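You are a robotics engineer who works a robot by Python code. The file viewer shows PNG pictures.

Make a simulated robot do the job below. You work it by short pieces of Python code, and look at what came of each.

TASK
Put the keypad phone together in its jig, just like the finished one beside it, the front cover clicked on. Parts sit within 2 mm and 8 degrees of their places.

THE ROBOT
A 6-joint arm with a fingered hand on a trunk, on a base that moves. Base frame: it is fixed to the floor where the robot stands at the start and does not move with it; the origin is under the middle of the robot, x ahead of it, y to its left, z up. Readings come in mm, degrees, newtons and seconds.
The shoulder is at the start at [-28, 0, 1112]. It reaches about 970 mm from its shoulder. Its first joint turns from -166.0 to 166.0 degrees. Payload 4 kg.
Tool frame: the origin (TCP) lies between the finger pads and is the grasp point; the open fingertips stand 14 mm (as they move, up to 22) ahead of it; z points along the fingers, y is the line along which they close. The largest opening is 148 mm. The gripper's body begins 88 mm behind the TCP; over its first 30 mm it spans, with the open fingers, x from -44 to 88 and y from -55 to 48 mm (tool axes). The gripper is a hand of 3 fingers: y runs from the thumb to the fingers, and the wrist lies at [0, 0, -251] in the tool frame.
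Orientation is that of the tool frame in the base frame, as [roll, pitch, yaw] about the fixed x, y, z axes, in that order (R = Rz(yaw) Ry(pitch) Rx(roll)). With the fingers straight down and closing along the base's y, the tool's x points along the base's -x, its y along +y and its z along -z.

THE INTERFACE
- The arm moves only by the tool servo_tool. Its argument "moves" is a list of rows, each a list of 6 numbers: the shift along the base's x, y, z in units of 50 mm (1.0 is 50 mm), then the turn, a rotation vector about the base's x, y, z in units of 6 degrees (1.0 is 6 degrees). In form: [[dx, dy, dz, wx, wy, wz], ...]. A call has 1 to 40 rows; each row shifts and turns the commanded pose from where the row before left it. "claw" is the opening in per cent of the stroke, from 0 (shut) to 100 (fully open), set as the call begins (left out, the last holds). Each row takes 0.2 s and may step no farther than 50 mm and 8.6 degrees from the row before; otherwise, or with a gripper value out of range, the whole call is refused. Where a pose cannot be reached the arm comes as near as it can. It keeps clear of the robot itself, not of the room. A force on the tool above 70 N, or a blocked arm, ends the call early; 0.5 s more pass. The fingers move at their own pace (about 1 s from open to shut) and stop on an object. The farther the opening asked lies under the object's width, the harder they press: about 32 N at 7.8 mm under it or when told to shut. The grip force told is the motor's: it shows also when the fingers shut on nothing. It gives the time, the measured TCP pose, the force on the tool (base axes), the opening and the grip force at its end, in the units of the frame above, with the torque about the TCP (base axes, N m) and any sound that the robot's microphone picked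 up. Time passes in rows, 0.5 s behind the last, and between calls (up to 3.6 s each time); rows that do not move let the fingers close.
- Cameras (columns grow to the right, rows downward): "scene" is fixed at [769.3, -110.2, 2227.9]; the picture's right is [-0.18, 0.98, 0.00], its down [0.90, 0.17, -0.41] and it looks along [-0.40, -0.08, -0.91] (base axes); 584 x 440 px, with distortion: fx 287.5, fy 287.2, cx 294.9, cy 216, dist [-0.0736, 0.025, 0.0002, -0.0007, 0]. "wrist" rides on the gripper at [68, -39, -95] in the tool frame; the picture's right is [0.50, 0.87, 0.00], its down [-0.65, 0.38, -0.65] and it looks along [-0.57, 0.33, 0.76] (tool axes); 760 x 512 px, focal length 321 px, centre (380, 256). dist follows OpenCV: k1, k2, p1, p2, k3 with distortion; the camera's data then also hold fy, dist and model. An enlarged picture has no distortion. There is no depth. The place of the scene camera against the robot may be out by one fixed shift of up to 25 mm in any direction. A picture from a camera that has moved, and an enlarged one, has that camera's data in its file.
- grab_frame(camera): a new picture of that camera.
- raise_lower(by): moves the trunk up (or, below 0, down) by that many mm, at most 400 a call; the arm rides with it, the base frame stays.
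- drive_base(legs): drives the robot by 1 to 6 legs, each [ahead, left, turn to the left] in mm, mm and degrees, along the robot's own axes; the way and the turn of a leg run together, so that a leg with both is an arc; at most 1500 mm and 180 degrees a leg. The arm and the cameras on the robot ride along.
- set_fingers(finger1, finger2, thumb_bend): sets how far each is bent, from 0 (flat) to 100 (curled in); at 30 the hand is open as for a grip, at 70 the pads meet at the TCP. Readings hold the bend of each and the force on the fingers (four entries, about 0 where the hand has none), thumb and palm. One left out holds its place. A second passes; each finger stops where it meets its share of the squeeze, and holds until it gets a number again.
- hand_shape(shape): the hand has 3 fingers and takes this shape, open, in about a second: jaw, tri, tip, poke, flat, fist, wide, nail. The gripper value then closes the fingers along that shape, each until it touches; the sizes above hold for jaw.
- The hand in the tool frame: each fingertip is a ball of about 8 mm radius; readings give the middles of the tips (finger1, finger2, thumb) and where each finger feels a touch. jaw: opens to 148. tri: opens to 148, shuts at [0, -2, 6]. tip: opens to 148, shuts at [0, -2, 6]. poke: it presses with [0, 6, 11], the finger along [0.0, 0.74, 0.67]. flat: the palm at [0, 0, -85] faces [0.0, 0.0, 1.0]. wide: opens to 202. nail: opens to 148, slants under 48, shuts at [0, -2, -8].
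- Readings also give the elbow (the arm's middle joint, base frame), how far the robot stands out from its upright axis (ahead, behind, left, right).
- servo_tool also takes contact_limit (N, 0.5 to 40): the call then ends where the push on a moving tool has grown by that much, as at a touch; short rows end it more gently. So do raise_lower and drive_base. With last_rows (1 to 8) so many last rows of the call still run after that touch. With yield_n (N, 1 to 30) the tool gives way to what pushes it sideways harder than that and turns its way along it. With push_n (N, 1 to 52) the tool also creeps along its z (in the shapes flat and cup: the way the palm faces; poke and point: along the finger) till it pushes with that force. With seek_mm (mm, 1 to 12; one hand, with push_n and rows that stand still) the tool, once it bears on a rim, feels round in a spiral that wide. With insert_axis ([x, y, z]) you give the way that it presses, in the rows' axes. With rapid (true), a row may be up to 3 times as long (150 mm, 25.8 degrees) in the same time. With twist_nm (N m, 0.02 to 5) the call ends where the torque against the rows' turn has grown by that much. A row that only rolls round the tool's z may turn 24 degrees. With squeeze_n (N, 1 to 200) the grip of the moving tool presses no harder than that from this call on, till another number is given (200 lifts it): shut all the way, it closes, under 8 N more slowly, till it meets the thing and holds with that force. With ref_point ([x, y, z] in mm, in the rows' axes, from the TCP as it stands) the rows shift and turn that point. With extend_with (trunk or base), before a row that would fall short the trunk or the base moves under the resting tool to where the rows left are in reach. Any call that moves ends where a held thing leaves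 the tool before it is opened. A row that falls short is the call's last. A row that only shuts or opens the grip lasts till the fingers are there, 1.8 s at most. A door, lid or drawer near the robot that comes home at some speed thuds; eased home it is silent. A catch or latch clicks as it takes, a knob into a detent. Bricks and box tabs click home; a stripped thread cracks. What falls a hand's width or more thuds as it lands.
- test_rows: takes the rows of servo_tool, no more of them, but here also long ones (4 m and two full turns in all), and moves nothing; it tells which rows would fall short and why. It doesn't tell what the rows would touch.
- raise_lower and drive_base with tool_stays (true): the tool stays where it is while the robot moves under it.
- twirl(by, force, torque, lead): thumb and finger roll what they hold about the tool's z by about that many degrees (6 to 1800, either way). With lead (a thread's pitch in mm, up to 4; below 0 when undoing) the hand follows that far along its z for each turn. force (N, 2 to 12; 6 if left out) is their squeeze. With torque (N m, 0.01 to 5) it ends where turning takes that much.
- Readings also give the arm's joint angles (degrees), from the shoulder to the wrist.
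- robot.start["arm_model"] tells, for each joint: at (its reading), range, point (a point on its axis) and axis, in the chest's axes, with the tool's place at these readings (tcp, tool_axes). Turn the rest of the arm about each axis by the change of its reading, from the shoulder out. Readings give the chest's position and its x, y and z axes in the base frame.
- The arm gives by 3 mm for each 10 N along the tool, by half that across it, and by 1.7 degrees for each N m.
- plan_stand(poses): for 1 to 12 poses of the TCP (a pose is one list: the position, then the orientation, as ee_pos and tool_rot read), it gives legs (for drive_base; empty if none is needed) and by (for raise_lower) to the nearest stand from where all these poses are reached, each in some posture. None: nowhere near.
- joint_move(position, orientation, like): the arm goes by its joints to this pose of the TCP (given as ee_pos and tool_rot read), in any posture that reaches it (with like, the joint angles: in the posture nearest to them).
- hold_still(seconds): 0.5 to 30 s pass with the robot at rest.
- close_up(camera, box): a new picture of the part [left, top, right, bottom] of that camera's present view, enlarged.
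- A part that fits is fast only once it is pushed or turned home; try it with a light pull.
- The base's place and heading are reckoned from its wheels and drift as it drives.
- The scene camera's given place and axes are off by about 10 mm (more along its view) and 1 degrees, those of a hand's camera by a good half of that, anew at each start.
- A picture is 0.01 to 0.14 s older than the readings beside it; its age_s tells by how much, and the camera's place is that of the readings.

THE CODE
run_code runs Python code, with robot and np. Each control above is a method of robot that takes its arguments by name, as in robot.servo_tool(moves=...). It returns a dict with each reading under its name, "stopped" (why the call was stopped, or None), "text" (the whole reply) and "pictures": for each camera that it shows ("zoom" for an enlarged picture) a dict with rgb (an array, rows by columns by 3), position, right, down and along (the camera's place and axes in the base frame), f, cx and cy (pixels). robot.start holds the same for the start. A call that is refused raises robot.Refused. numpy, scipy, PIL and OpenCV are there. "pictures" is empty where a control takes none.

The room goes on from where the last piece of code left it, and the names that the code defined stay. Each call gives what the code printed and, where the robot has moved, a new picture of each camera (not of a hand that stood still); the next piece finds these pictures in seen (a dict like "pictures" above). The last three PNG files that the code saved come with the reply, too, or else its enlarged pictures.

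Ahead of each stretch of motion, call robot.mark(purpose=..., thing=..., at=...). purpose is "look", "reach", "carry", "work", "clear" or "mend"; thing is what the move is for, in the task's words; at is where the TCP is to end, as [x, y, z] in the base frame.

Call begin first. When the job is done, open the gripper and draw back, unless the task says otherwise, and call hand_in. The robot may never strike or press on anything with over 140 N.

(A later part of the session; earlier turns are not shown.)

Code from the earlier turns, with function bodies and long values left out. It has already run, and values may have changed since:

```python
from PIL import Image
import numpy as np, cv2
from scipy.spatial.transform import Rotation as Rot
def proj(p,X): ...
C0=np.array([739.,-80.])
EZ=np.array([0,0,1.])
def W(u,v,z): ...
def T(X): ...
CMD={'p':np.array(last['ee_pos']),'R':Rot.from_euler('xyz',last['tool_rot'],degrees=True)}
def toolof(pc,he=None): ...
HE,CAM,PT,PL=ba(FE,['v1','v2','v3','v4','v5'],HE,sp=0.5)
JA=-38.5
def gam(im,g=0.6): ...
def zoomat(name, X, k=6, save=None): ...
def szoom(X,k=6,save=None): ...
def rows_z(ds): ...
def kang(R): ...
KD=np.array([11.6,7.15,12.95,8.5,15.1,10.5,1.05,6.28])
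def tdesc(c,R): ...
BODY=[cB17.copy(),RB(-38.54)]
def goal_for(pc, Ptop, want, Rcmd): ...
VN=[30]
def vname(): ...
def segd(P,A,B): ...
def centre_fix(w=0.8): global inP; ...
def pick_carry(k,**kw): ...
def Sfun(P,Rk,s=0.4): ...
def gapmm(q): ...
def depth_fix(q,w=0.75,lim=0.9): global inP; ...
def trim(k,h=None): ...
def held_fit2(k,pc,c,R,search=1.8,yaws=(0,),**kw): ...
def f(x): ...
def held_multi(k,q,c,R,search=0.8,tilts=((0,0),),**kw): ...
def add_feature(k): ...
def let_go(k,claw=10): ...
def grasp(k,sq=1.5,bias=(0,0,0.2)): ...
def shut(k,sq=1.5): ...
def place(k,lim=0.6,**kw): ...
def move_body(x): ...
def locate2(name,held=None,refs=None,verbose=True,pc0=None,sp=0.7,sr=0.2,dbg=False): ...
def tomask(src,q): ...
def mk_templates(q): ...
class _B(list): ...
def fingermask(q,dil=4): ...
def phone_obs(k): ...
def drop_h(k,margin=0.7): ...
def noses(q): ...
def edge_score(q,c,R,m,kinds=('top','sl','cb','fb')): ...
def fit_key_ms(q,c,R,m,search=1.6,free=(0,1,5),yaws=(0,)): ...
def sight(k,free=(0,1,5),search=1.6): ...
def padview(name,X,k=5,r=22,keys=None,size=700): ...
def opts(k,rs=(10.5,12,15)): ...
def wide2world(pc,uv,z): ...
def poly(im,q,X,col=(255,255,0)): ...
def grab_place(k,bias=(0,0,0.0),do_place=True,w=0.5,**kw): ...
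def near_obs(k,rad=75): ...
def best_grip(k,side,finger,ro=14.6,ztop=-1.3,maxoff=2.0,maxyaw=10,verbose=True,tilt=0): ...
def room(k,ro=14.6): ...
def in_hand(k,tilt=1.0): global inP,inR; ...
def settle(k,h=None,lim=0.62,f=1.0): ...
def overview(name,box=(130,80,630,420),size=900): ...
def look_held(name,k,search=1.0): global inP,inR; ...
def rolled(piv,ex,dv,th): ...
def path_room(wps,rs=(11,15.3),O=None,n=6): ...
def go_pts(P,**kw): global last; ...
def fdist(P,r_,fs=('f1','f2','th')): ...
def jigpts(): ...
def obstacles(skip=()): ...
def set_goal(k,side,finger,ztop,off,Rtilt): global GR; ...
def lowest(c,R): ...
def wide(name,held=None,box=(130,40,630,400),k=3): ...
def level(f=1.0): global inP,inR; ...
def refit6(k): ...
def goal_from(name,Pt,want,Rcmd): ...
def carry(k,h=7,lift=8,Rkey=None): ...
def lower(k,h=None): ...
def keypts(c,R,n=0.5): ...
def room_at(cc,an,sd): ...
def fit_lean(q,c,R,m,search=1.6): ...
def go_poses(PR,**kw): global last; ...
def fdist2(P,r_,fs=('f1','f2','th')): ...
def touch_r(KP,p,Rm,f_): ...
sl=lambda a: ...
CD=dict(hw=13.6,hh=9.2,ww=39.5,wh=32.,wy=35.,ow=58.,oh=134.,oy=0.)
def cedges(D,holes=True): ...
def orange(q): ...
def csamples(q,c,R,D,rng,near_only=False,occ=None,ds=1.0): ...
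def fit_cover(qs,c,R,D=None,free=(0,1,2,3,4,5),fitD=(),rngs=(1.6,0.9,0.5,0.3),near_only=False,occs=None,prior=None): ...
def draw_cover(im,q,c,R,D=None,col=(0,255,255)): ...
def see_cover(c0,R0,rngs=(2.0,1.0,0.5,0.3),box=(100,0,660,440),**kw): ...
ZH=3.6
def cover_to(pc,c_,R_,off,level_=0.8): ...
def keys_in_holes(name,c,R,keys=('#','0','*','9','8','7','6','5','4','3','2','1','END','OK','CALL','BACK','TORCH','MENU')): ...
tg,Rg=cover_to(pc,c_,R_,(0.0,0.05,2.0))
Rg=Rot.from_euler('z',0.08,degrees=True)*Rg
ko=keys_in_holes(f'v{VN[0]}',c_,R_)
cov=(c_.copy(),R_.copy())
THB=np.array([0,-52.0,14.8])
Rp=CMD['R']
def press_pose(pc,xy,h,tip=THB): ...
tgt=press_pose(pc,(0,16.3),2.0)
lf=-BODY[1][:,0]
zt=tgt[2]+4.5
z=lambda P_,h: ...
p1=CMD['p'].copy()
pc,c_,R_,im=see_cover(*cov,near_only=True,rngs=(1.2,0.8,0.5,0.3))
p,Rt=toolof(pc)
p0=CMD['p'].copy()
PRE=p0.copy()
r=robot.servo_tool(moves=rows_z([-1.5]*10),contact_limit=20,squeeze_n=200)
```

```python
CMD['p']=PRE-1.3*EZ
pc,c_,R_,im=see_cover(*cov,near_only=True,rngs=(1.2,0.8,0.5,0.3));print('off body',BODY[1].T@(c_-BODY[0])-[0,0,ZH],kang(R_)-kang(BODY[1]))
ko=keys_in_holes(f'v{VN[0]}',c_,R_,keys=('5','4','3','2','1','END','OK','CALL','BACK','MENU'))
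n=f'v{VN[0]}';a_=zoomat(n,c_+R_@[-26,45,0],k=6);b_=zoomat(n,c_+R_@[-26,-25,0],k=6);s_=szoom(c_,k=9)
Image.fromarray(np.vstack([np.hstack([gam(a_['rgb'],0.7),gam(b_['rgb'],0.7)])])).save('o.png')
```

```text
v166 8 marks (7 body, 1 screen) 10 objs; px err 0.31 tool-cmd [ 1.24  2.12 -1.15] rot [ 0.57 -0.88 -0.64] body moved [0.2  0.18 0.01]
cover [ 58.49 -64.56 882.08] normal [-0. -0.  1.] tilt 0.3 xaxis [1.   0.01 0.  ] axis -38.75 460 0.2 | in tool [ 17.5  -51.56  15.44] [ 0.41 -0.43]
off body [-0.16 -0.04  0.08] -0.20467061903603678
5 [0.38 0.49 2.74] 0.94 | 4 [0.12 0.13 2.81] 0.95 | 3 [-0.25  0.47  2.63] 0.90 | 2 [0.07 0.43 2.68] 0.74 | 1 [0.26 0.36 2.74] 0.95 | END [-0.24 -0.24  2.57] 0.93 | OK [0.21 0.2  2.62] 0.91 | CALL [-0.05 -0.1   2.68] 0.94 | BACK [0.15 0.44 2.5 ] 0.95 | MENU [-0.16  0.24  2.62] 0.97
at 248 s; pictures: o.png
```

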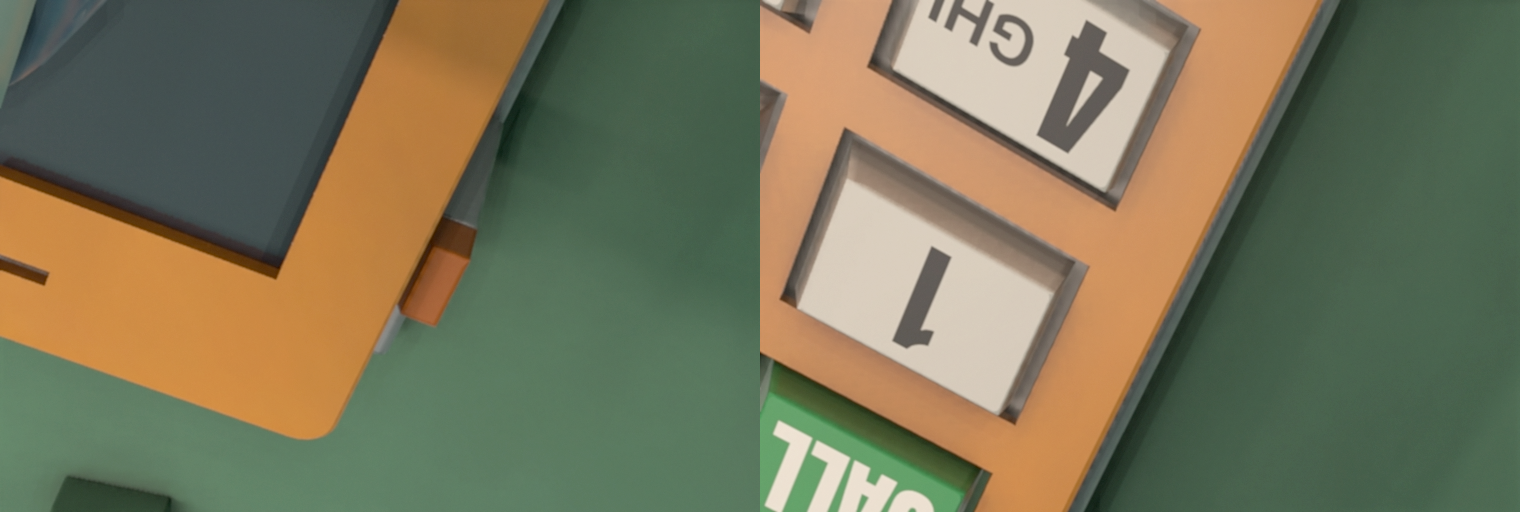

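```python
import inspect
print(CMD, PRE, THB)
print(CAM['v165'] if 'v165' in CAM else None)
r=robot.grab_frame(camera='wrist')
from PIL import Image
Image.fromarray(r['pictures']['wrist']['rgb']).save('o.png')
print(r['text'])
```

```text
{'p': array([697.64, -53.11, 898.07]), 'R': Rotation.from_matrix(array([[-0.77,  0.64,  0.  ],
                            [ 0.64,  0.77,  0.01],
                            [ 0.  ,  0.01, -1.  ]]))} [697.64 -53.11 899.37] [  0.  -52.   14.8]
{'position': array([620.01, -40.08, 993.66]), 'right': array([0.18, 0.98, 0.02]), 'down': array([ 0.74, -0.15,  0.65]), 'along': array([ 0.64, -0.1 , -0.76]), 'f': 963.0, 'cx': 840, 'cy': 768, 'age_s': 0.035, 'rgb': array([[[219, 198, 175],
        [219, 198, 176],
        [217, 197, 176],
        ...,
        [ 53,  79,  56],
        [ 53,  79,  57],
        [ 53,  79,  57]],

       [[218, 198, 175],
        [217, 197, 175],
        [215, 196, 175],
        ...,
        [ 54,  79,  57],
        [ 54,  79,  58],
        [ 53,  78,  56]],

       [[218, 197, 176],
        [214, 195, 173],
        [215, 195, 174],
        ...,
        [ 53,  77,  55],
        [ 54,  79,  57],
        [ 54,  79,  57]],

       ...,

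       [[110, 104,  92],
        [110, 104,  91],
        [109, 104,  91],
        ...,
        [ 57,  75,  85],
        [ 58,  76,  87],
        [ 57,  76,  88]],

       [[110, 103,  91],
        [110, 104,  91],
        [109, 104,  90],
        ...,
        [ 57,  76,  86],
        [ 57,  75,  87],
        [ 58,  76,  88]],

       [[109, 102,  90],
        [110, 103,  90],
        [111, 105,  91],
        ...,
        [ 57,  76,  86],
        [ 57,  75,  86],
        [ 57,  74,  86]]], dtype=uint8), 'ee': array([698.5, -53.5, 899.4]), 'rot': array([179.5,  -0.6, 140.4]), 'tips': array([[ 44.8,  25.7,   6.3],
       [-46.5,  26. ,   5.4],
       [  0. , -52.2,   5.9]]), 'j': array([ 24.6,  22.4,   0. , 116.5,   7.5,  34.2, -80.6]), '_g': array([[[235.71, 224.42, 211.37],
        [235.46, 224.26, 211.44],
        [235.2 , 224.1 , 211.73],
        ...,
        [116.95, 141.73, 120.39],
        [116.74, 141.78, 120.53],
        [116.63, 141.73, 120.53]],

       [[235.4 , 224.2 , 211.27],
        [235.13, 224.02, 211.26],
        [234.92, 223.87, 211.54],
        ...,
        [117.04, 141.56, 120.25],
        [116.94, 141.69, 120.5 ],
        [116.87, 141.7 , 120.54]],

       [[235.03, 223.9 , 211.28],
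        [234.76, 223.7 , 211.15],
        [234.66, 223.59, 211.35],
        ...,
        [117.36, 141.25, 120.06],
        [117.39, 141.57, 120.47],
        [117.41, 141.72, 120.61]],

       ...,

       [[167.36, 162.77, 152.5 ],
        [167.24, 162.79, 152.34],
        [167.01, 162.74, 152.03],
        ...,
        [120.7 , 138.51, 147.9 ],
        [120.94, 138.84, 148.67],
        [121.02, 139.01, 149.08]],

       [[167.37, 162.45, 152.22],
        [167.34, 162.64, 152.14],
        [167.27, 162.92, 152.07],
        ...,
        [120.69, 138.73, 148.1 ],
        [120.82, 138.7 , 148.64],
        [120.92, 138.68, 148.94]],

       [[167.33, 162.24, 151.99],
        [167.39, 162.53, 151.99],
        [167.47, 163.02, 152.11],
        ...,
        [120.62, 138.78, 148.18],
        [120.72, 138.57, 148.53],
        [120.82, 138.44, 148.73]]], dtype=float32), '_o': array([[ 42.66,  42.1 ,  41.14, ...,  -3.2 ,  -3.53,  -3.63],
       [ 42.27,  41.78,  40.93, ...,  -2.99,  -3.32,  -3.41],
       [ 41.57,  41.3 ,  40.77, ...,  -2.51,  -2.87,  -2.98],
       ...,
       [ 18.64,  18.67,  18.74, ..., -28.65, -29.32, -29.72],
       [ 18.99,  19.04,  19.03, ..., -28.89, -29.39, -29.65],
       [ 19.2 ,  19.28,  19.25, ..., -29.06, -29.36, -29.5 ]], dtype=float32)}
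taken
at 248 s; pictures: o.png
```

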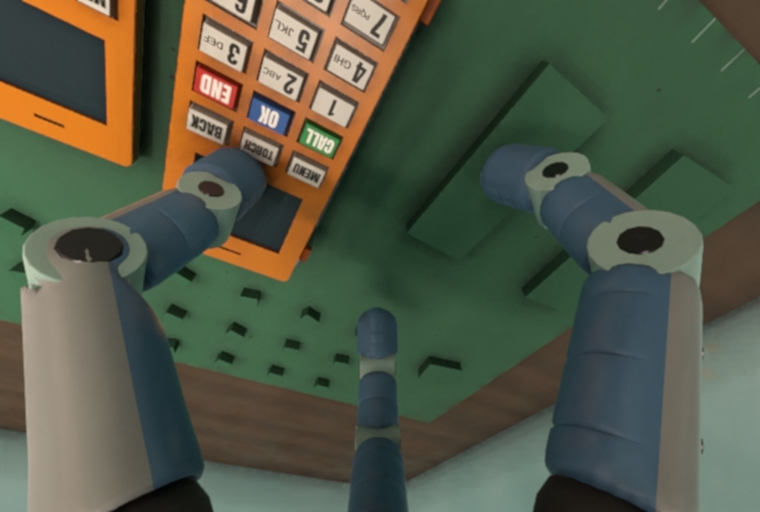

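```python
p0=CMD['p'].copy()
tgt=p0+np.array([0,0,30.])
robot.mark(purpose='clear',thing='front cover',at=[float(x) for x in tgt])
r=go_pts([p0+np.array([0,0,d]) for d in (4,12,22,30)])
print(r['text'])
print(tdesc(*cov))
pc,c_,R_,im=see_cover(cov[0],cov[1],near_only=True,rngs=(1.2,0.8,0.5,0.3))
Image.fromarray(im).save('o.png')
```

```text
stopped: None | T [  5.72 -48.29 926.6 ] | t: 249.3 | contact_force: [-0.2, 0.0, 0.8] | finger_gap: 89.7 | finger forces: [0.1, 0.1, 0.0, 0.0, 0.0, 0.0]
t: 249.3
ee_pos: [698.1, -53.7, 926.6]
tool_rot: [179.2, -0.3, 140.5]
contact_force: [-0.2, 0.0, 0.8]
moment: [0.02, 0.02, -0.01]
finger_gap: 89.7
gripper_force: 0.0
shape: nail
bend: [46.0, 46.0, 46.0]
finger forces: [0.1, 0.1, 0.0, 0.0, 0.0, 0.0]
fingertips: [[44.8, 25.7, 6.3], [-46.5, 26.0, 5.4], [0.5, -52.1, 6.4]]
joint angles: [25.0, 19.1, 0.0, 116.1, 7.2, 37.6, -80.5]
elbow: [482.7, 53.0, 1430.2]
joints allow a turn about the tool's z of: [250.0, -90.0]
trunk travel left (down, up): [-263.0, 54.0]
robot x, y, heading: [322.3, 123.3, 0.2]
stands out: [456.0, 286.0, 359.0, 260.0]
chest position: [263.9, 121.9, 1116.9]
chest axes: [[0.9895, 0.0056, -0.1444], [-0.0057, 1.0, 0.0], [0.1444, 0.0008, 0.9895]]
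[ 58.42 -64.8  882.04] normal [-0. -0.  1.] tilt 0.2 xaxis [1.   0.01 0.  ]
v167 13 marks (8 body, 1 screen) 11 objs; px err 0.28 tool-cmd [ 1.43  1.2  -1.66] rot [0.03 0.07 0.17] body moved [-0.16 -0.3   0.03]
cover [ 58.25 -64.95 882.54] normal [-0.01 -0.01  1.  ] tilt 0.6 xaxis [1.   0.01 0.01] axis -38.79 476 0.17 | in tool [ 16.81 -51.87  43.29] [0.56 1.27]
at 249 s; pictures: scene, wrist, o.png
```

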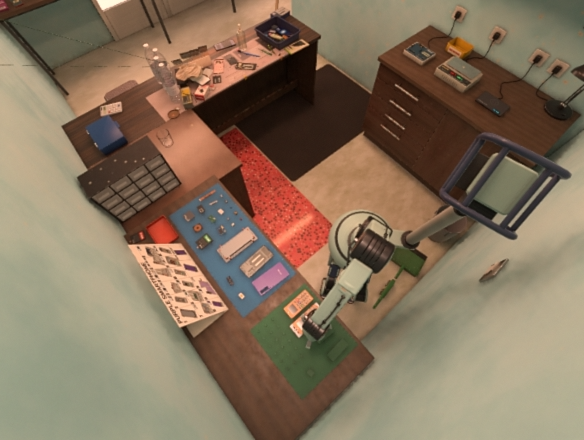

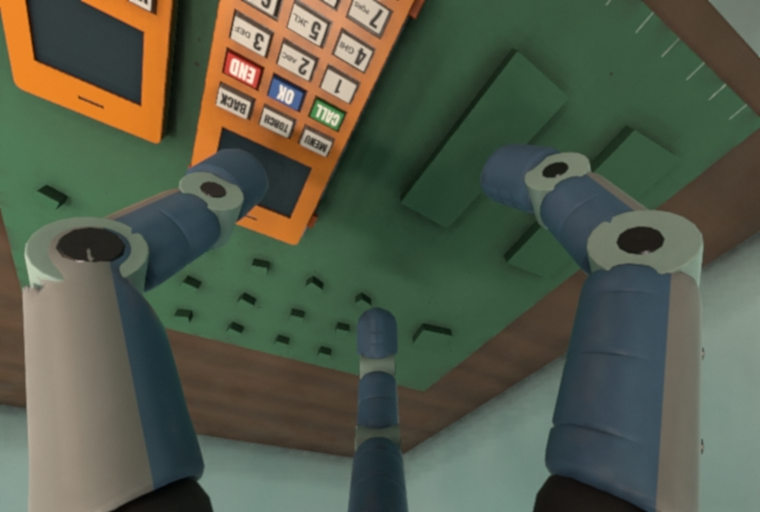

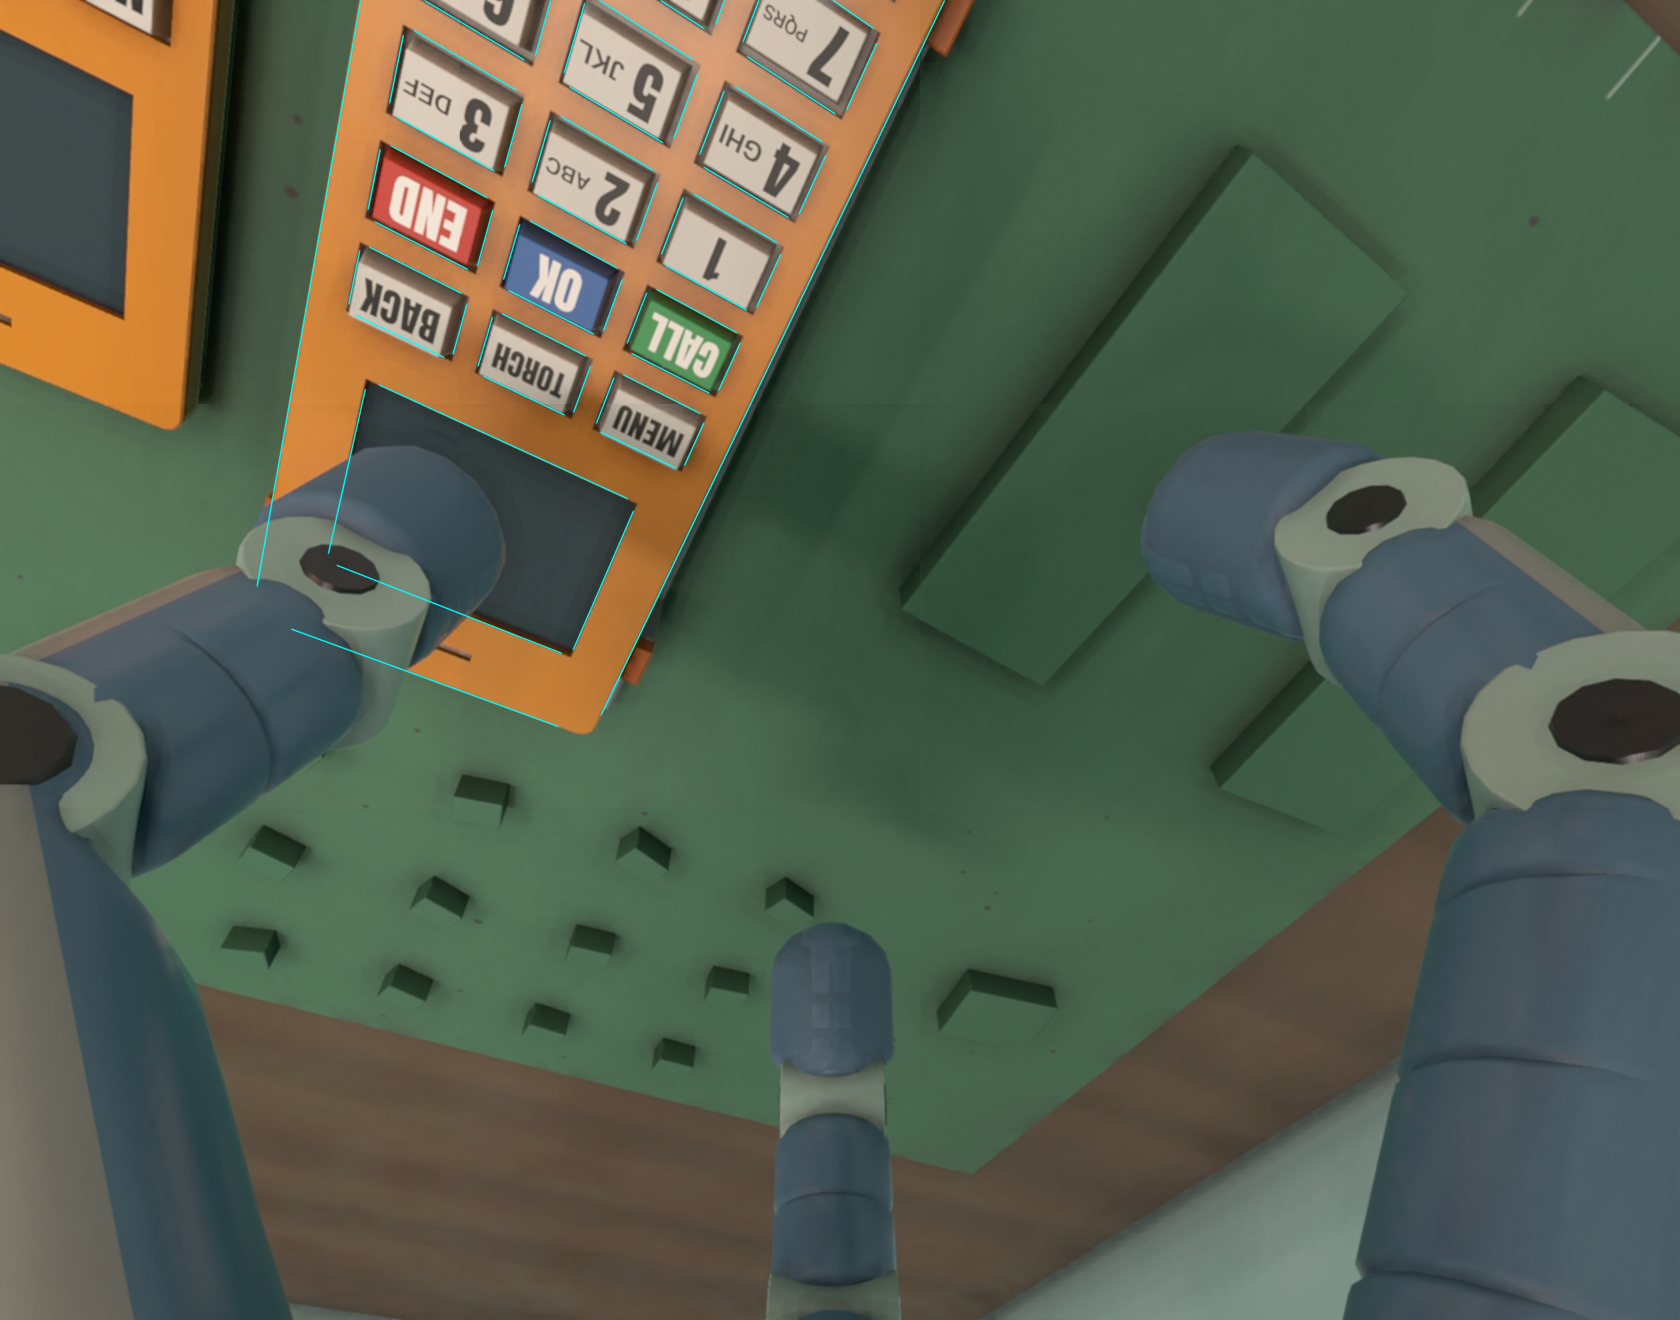

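```python
out=keys_in_holes('v167',c_,R_,keys=('7','5','4','3','2','1','END','OK','CALL','BACK','TORCH','MENU'))
print(KD)
Image.fromarray(im).resize((400,314)).save('o.png')
```

```text
7 [ 0.58 -0.23  2.51] 0.47 | 5 [0.52 0.55 2.29] 0.96 | 4 [0.2  0.23 2.45] 0.97 | 3 [-0.11  0.61  2.07] 0.94 | 2 [0.21 0.51 2.23] 0.78 | 1 [0.38 0.44 2.39] 0.98 | END [-0.12 -0.06  2.01] 0.97 | OK [0.31 0.34 2.17] 0.94 | CALL [0.06 0.   2.33] 0.94 | BACK [0.28 0.65 1.94] 0.97 | TORCH [0.29 0.06 2.1 ] 0.99 | MENU [-0.11  0.39  2.26] 0.98
[11.6   7.15 12.95  8.5  15.1  10.5   1.05  6.28]
at 249 s; pictures: o.png
```

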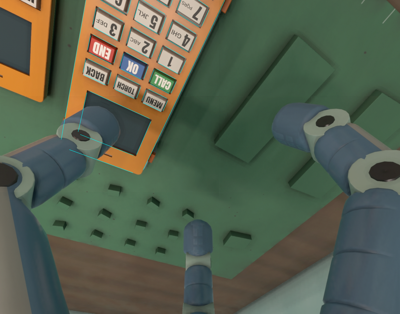

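```python
print(CD)
a=zoomat('v167',cov[0]+cov[1]@[-28,-30,-2],k=6)
b=zoomat('v167',cov[0]+cov[1]@[-28,50,-2],k=6)
c=zoomat('v167',cov[0]+cov[1]@[10,-10,0],k=6)
d=zoomat('v167',W(110,-20,878),k=5)
ims=[gam(x['rgb'],0.6) for x in (a,b,c,d)]
Image.fromarray(np.vstack([np.hstack(ims[:2]),np.hstack(ims[2:])])).save('o.png')
```

```text
{'hw': 13.6, 'hh': 9.24, 'ww': 39.42, 'wh': 31.73, 'wy': 34.72, 'ow': 57.2, 'oh': 133.0, 'oy': -0.29}
at 249 s; pictures: o.png
```

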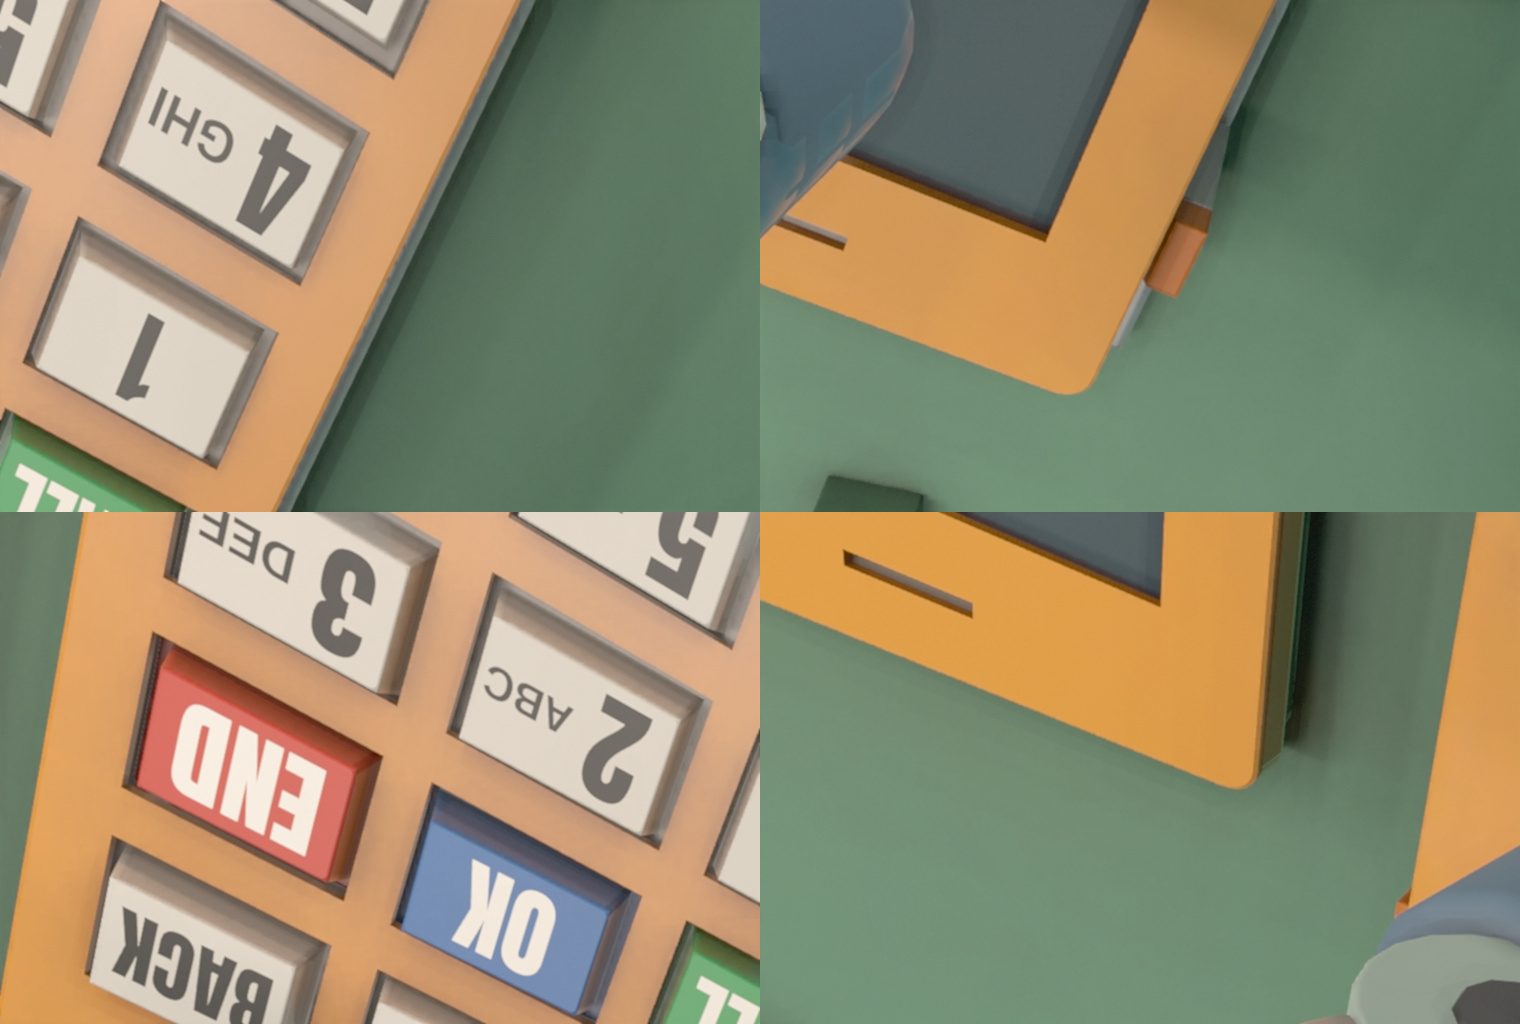

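```python
print([k for k in CAM if k.startswith('v16')])
for n in ('v163','v164','v165','v166','v167'):
    if n in CAM and 'rgb' in CAM[n]:
        pc=CAM[n]
        for no in (True,False):
            try:
                c1,R1,_,info=fit_cover([pc],cov[0]+(np.array([0,0,0.8]) if n<'v166' else 0),cov[1],rngs=(1.6,1.2,0.8,0.5,0.3),near_only=no)
                print(n,no,tdesc(c1,R1),info, 'cam',T(pc['position']))
            except Exception as e: print(n,e)
Image.fromarray(im).resize((200,157)).save('o.png')
```

```text
['v16', 'v164', 'v165', 'v166', 'v167']
v164 True [ 58.42 -64.8  882.04] normal [-0. -0.  1.] tilt 0.2 xaxis [1.   0.01 0.  ] {'n': 757, 'mad': 0.14, 'sd': array([0.01, 0.01, 0.02, 0.04, 0.04, 0.01])} cam [  87.83 -133.94  983.11]
v164 False [ 58.41 -64.8  882.04] normal [ 0. -0.  1.] tilt 0.2 xaxis [ 1.    0.01 -0.  ] {'n': 914, 'mad': 0.19, 'sd': array([0.01, 0.01, 0.02, 0.04, 0.04, 0.01])} cam [  87.83 -133.94  983.11]
v165 True [ 58.52 -64.87 881.97] normal [-0.01 -0.01  1.  ] tilt 0.5 xaxis [1.   0.01 0.01] {'n': 463, 'mad': 0.19, 'sd': array([0.01, 0.01, 0.04, 0.06, 0.05, 0.02])} cam [  44.88 -117.21  993.66]
v165 False [ 58.54 -64.88 882.03] normal [-0.01 -0.01  1.  ] tilt 0.4 xaxis [1.   0.01 0.01] {'n': 642, 'mad': 0.25, 'sd': array([0.01, 0.01, 0.04, 0.07, 0.04, 0.02])} cam [  44.88 -117.21  993.66]
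v166 True [ 58.49 -64.56 882.08] normal [-0. -0.  1.] tilt 0.3 xaxis [1.   0.01 0.  ] {'n': 460, 'mad': 0.2, 'sd': array([0.01, 0.01, 0.04, 0.06, 0.04, 0.02])} cam [  44.01 -116.51  991.95]
v166 False [ 58.51 -64.56 882.14] normal [-0. -0.  1.] tilt 0.3 xaxis [1.   0.01 0.  ] {'n': 687, 'mad': 0.26, 'sd': array([0.01, 0.01, 0.04, 0.07, 0.04, 0.02])} cam [  44.01 -116.51  991.95]
v167 True [ 58.25 -64.95 882.54] normal [-0.01 -0.01  1.  ] tilt 0.6 xaxis [1.   0.01 0.01] {'n': 476, 'mad': 0.17, 'sd': array([0.01, 0.02, 0.06, 0.09, 0.06, 0.02])} cam [  46.43 -117.2  1020.7 ]
v167 False [ 58.28 -64.97 882.67] normal [-0.01 -0.    1.  ] tilt 0.5 xaxis [1.   0.01 0.01] {'n': 729, 'mad': 0.22, 'sd': array([0.02, 0.01, 0.05, 0.11, 0.06, 0.02])} cam [  46.43 -117.2  1020.7 ]
at 249 s; pictures: o.png
```

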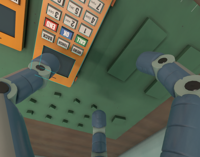

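```python
print([(k,'rgb' in v) for k,v in CAM.items()][:40])
print(len(CAM),[k for k,v in CAM.items() if 'rgb' in v])
import os
print(sorted(os.listdir('.'))[:200])
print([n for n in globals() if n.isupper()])
Image.fromarray(im).resize((200,157)).save('o.png')
```

```text
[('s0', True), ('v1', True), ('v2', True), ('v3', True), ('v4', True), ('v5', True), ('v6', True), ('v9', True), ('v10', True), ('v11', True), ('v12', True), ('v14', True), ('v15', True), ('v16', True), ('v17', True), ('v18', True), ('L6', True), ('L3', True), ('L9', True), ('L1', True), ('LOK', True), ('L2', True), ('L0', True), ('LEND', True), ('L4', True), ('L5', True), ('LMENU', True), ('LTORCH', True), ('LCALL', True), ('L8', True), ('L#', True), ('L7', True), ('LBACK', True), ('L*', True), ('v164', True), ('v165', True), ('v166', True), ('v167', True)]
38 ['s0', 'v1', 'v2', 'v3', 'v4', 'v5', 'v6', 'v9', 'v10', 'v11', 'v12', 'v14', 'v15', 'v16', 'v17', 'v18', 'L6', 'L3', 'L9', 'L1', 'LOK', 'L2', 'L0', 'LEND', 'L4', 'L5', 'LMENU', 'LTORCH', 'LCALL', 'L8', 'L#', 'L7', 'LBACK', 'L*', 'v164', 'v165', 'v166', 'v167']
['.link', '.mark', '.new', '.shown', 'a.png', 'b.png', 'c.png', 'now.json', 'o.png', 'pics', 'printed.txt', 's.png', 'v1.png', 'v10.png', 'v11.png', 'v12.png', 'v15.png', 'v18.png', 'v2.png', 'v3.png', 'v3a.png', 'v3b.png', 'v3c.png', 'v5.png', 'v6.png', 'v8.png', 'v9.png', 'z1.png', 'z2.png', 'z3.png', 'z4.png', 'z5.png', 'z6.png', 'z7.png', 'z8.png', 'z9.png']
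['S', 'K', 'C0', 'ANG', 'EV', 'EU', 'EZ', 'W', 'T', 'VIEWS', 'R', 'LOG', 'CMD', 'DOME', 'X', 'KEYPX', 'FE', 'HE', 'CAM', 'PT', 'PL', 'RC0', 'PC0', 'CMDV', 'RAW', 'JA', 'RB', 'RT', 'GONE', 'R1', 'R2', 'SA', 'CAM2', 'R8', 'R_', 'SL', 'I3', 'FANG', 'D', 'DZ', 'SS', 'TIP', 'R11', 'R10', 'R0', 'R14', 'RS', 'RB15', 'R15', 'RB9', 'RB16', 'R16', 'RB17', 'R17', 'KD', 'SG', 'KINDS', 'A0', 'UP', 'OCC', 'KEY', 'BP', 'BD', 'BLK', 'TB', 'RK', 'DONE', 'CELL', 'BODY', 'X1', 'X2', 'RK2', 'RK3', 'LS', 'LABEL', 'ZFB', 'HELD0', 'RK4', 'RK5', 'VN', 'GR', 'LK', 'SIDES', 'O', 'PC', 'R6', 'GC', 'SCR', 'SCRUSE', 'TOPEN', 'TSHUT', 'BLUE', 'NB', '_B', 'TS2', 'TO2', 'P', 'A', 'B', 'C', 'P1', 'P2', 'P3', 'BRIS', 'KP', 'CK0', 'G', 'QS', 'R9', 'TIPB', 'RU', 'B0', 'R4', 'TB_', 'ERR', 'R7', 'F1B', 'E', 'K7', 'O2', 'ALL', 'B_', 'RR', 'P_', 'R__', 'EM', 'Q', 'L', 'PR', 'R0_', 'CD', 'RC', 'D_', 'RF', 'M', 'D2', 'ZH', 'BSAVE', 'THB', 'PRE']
at 249 s; pictures: o.png
```

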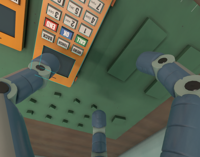

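```python
tiles=[]
for n in ('v1','v2','v3','v4','v5','v6'):
    pc=CAM[n];im_=gam(pc['rgb'],0.7).copy()
    for h,col in ((-12,(0,255,255)),):
        Pn=np.array([cov[0]+cov[1]@[x,y,h] for x,y in ((-28.6,-66.8),(28.6,-66.8),(28.6,66.2),(-28.6,66.2))])
        u=proj(pc,Pn)
        cv2.polylines(im_,[u.round().astype(np.int32)],True,col,1)
    print(n,im_.shape,T(pc['position']),u.round())
    s=760/im_.shape[1];t=cv2.resize(im_,(760,int(im_.shape[0]*s)));tt=np.zeros((560,760,3),np.uint8);tt[:min(560,t.shape[0])]=t[:560];tiles.append(tt)
Image.fromarray(np.vstack([np.hstack(tiles[i:i+2]) for i in (0,2,4)])).save('o.png')
```

```text
v1 (1350, 1500, 3) [ 293.47  -76.44 1259.52] [[1259.  725.]
 [1220.  541.]
 [ 736.  714.]
 [ 808.  873.]]
v2 (1140, 1500, 3) [ 123.99 -143.29 1104.47] [[933. 345.]
 [764. 149.]
 [412. 570.]
 [577. 685.]]
v3 (1200, 1500, 3) [ -14.22 -148.56 1019.84] [[ 320. -128.]
 [-291. -486.]
 [-151.  599.]
 [ 195.  711.]]
v4 (1200, 1500, 3) [ -15.43 -152.84  978.53] [[ 130.  -96.]
 [-809. -600.]
 [-348.  772.]
 [  82.  884.]]
v5 (1200, 1500, 3) [ -14.65 -153.17  963.42] [[   43.   -88.]
 [-1118.  -695.]
 [ -435.   849.]
 [   37.   961.]]
v6 (1200, 1500, 3) [  89.32 -134.62  985.02] [[1163.  305.]
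 [ 718.  -21.]
 [ 343.  857.]
 [ 647.  956.]]
at 249 s; pictures: o.png
```

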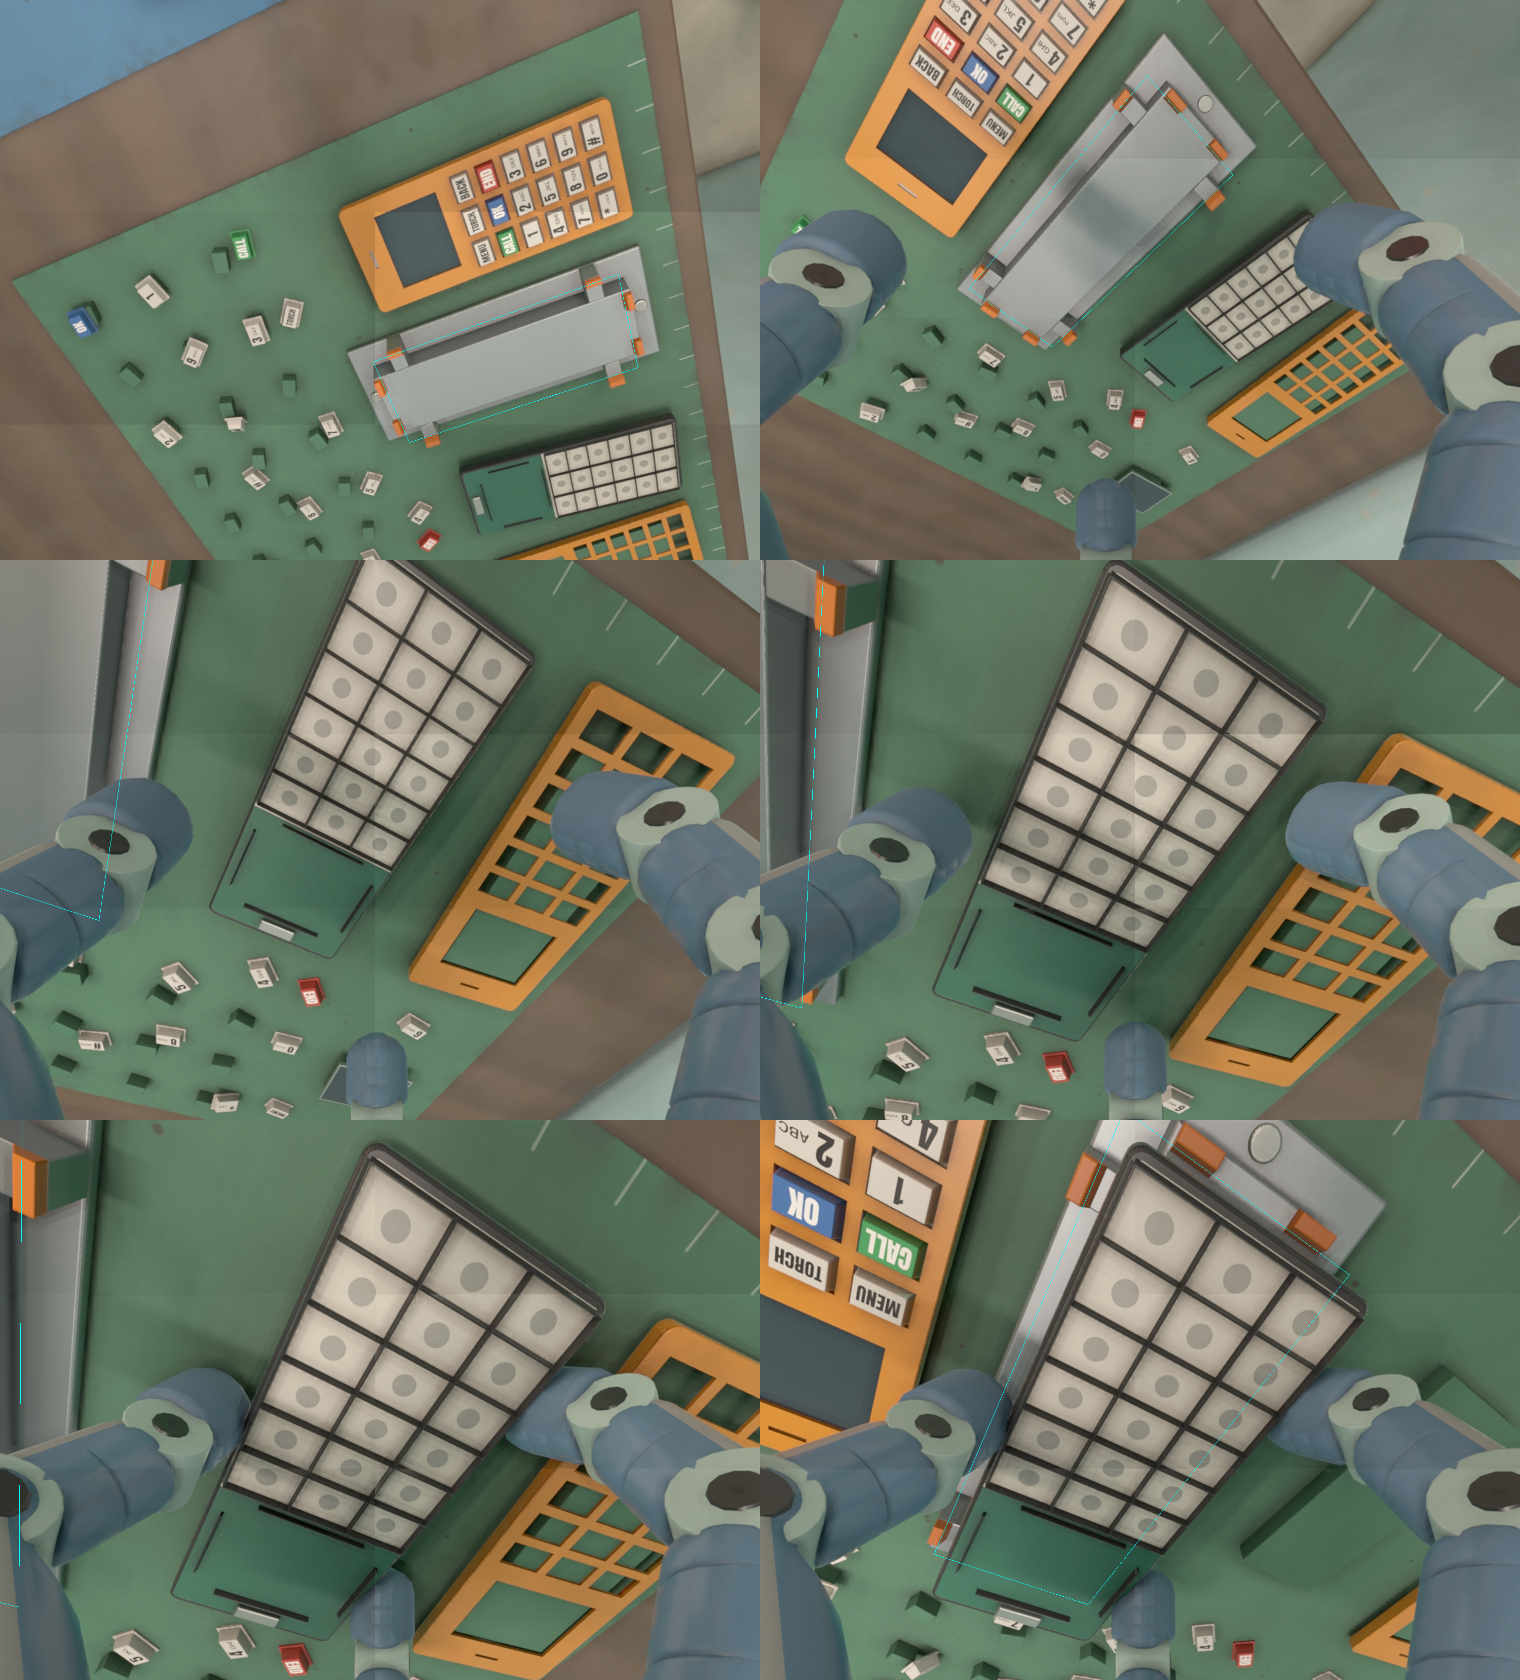

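```python
tgt=W(25,-115,1000)
robot.mark(purpose='clear',thing='keypad phone',at=[float(x) for x in tgt])
p0=CMD['p'].copy()
ss=[0.08,0.25,0.5,0.75,0.92,1.0]
P_=[p0+(tgt-p0)*np.array([s**1.3,s**1.3,s]) for s in ss]
rows=np.diff(np.vstack([p0]+P_),axis=0)/50
print(robot.test_rows(moves=[[*map(float,x),0,0,0] for x in rows])['text'])
r=go_pts(P_,claw=100)
print(r['text'])
pc=wide(vname(),None,box=(100,0,660,440))
Image.fromarray(gam(pc['rgb'],0.8)).save('o.png')
```

```text
every row is in reach
fingertips at the last pose, as now bent (base frame): [[616.0, 22.0, 992.0], [687.0, -36.0, 992.0], [601.0, -67.0, 991.0]]
stopped: None | T [  26.15 -114.26  998.5 ] | t: 251.0 | contact_force: [0.1, 0.3, 0.9] | finger_gap: 146.7 | finger forces: [0.1, 0.0, 0.1, 0.0, 0.0, 0.0]
t: 251.0
ee_pos: [634.2, -27.5, 998.5]
tool_rot: [179.2, -0.3, 140.5]
contact_force: [0.1, 0.3, 0.9]
moment: [0.0, -0.01, -0.02]
finger_gap: 146.7
gripper_force: 0.0
shape: nail
bend: [30.0, 30.0, 30.0]
finger forces: [0.1, 0.0, 0.1, 0.0, 0.0, 0.0]
fingertips: [[71.2, 40.7, 6.5], [-71.1, 40.7, 5.4], [0.3, -82.0, 5.9]]
joint angles: [26.0, 3.1, 0.0, 125.7, 6.5, 44.0, -80.5]
elbow: [395.9, 97.3, 1473.9]
joints allow a turn about the tool's z of: [250.0, -90.0]
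trunk travel left (down, up): [-263.0, 54.0]
robot x, y, heading: [322.3, 123.3, 0.2]
stands out: [404.0, 286.0, 359.0, 260.0]
chest position: [263.9, 121.8, 1116.9]
chest axes: [[0.9895, 0.0056, -0.1445], [-0.0057, 1.0, 0.0], [0.1445, 0.0008, 0.9895]]
v168 43 marks (16 body, 0 screen) 15 objs; px err 0.15 tool-cmd [ 1.48  0.83 -2.16] rot [-0.02  0.09  0.18] body moved [-0.08  0.01 -0.04]
at 251 s; pictures: scene, wrist, o.png
```

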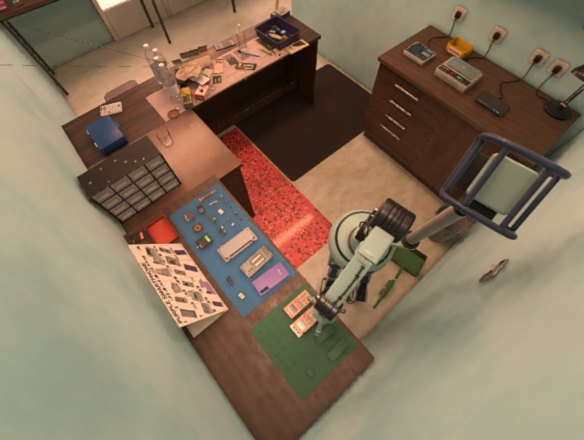

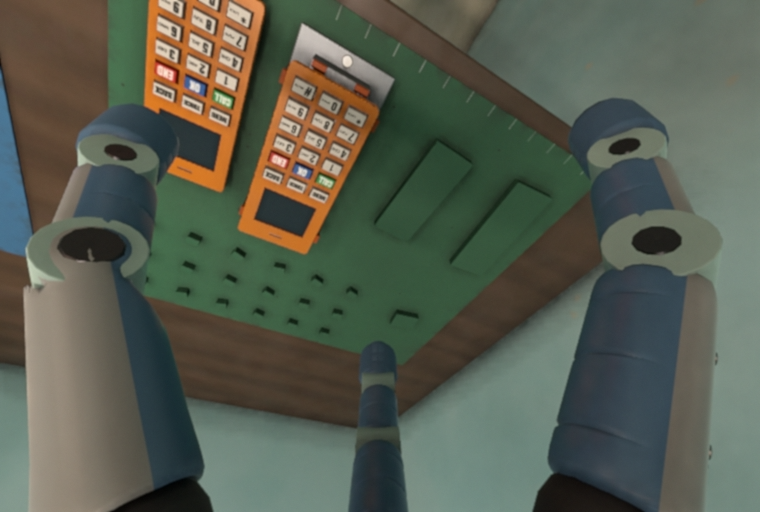

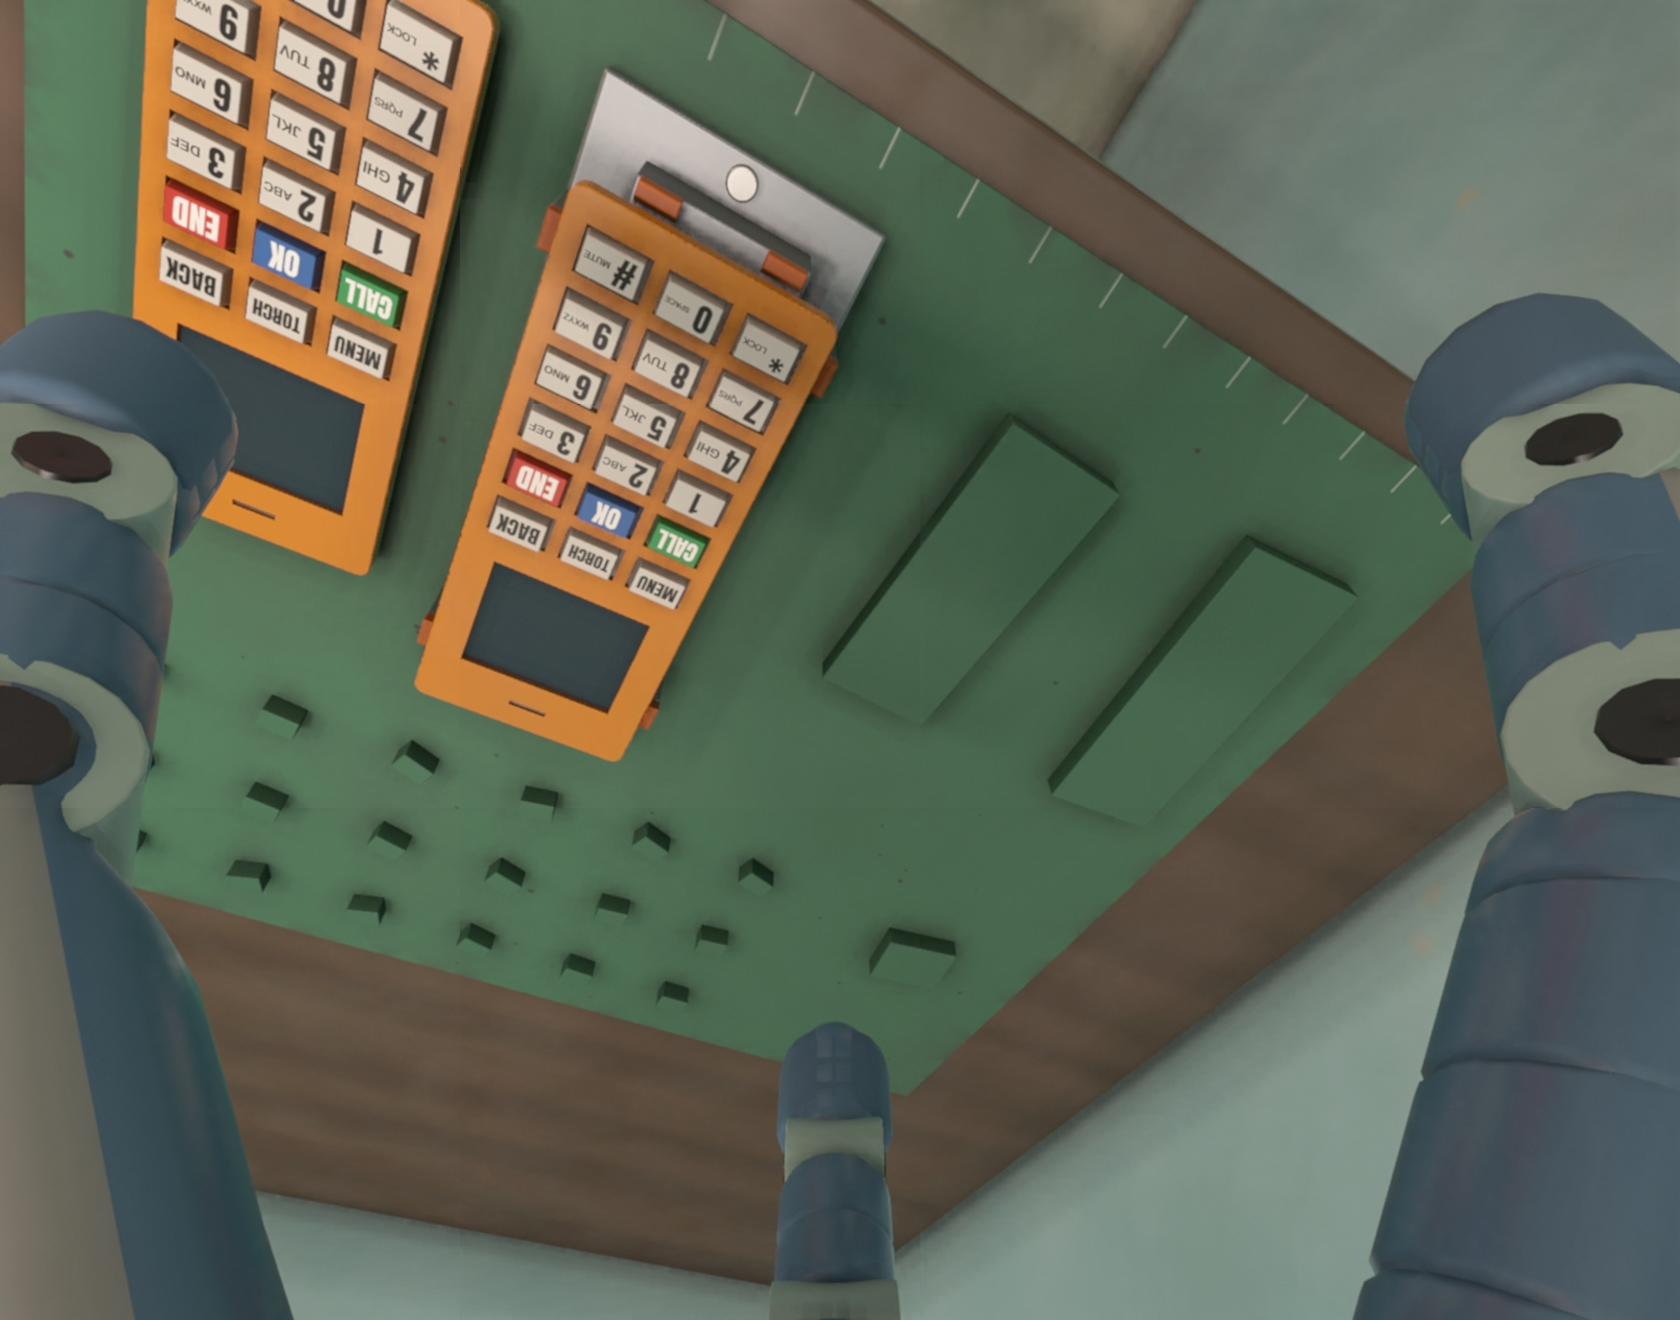

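```python
q=zoomat('v168',cov[0],k=2.3)
c1,R1,_,info=fit_cover([q],cov[0],cov[1],rngs=(1.2,0.8,0.5,0.3),near_only=True)
print('cover',tdesc(c1,R1),info)
c2,R2,_,info=fit_cover([q,CAM['v167']],cov[0],cov[1],rngs=(1.2,0.8,0.5,0.3),near_only=True)
print('cover 2 views',tdesc(c2,R2),info)
print('body',tdesc(*BODY))
out=keys_in_holes('v168',c1,R1)
print('JA',JA, 'C0',C0)
# top-down rectified views at the height of the stops' tops: empty jig (v2) and now
def rect(pc,z,s=6):
    xs=np.arange(-45,45,1/s);ys=np.arange(85,-85,-1/s);Xg,Yg=np.meshgrid(xs,ys)
    Pn=c1+Xg[...,None]*R1[:,0]+Yg[...,None]*R1[:,1];Pn[...,2]=z
    u=proj(pc,Pn.reshape(-1,3)).reshape(*Xg.shape,2).astype(np.float32)
    t=cv2.remap(gam(pc['rgb'],0.75),u[...,0],u[...,1],cv2.INTER_LINEAR)
    cv2.rectangle(t,(int((45-28.6)*s),int((85-66.2)*s)),(int((45+28.6)*s),int((85+66.8)*s)),(0,255,255),1)
    return t
Image.fromarray(np.hstack([rect(CAM['v2'],876),rect(CAM['v168'],876),rect(CAM['v168'],882)])).save('o.png')
```

```text
cover [ 58.42 -64.94 882.66] normal [-0. -0.  1.] tilt 0.2 xaxis [1.   0.01 0.  ] {'n': 710, 'mad': 0.12, 'sd': array([0.07, 0.05, 0.15, 0.13, 0.12, 0.05])}
cover 2 views [ 58.31 -64.98 882.68] normal [-0. -0.  1.] tilt 0.2 xaxis [1.   0.01 0.  ] {'n': 1224, 'mad': 0.15, 'sd': array([0.01, 0.01, 0.04, 0.07, 0.05, 0.02])}
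body [ 58.41 -64.81 878.39] normal [0. 0. 1.] tilt 0.0 xaxis [1.   0.02 0.  ]
# [0.16 0.2  2.16] 0.96 | 0 [0.36 0.47 2.16] 0.94 | * [0.25 0.31 2.17] 0.92 | 9 [0.03 0.62 2.13] 0.96 | 8 [0.03 0.5  2.13] 0.96 | 7 [ 0.23 -0.14  2.13] 0.95 | 6 [ 0.27 -0.1   2.1 ] 0.98 | 5 [0.19 0.62 2.1 ] 0.96 | 4 [-0.13  0.32  2.1 ] 0.95 | 3 [-0.43  0.64  2.06] 0.92 | 2 [-0.1   0.57  2.06] 0.96 | 1 [0.07 0.53 2.06] 0.95 | END [-0.42 -0.03  2.03] 0.96 | OK [0.02 0.4  2.03] 0.95 | CALL [-0.23  0.09  2.03] 0.91 | BACK [-0.01  0.69  1.99] 0.95 | TORCH [0.01 0.12 1.99] 0.94 | MENU [-0.38  0.49  2.  ] 0.92
JA -38.5 C0 [739. -80.]
at 251 s; pictures: o.png
```

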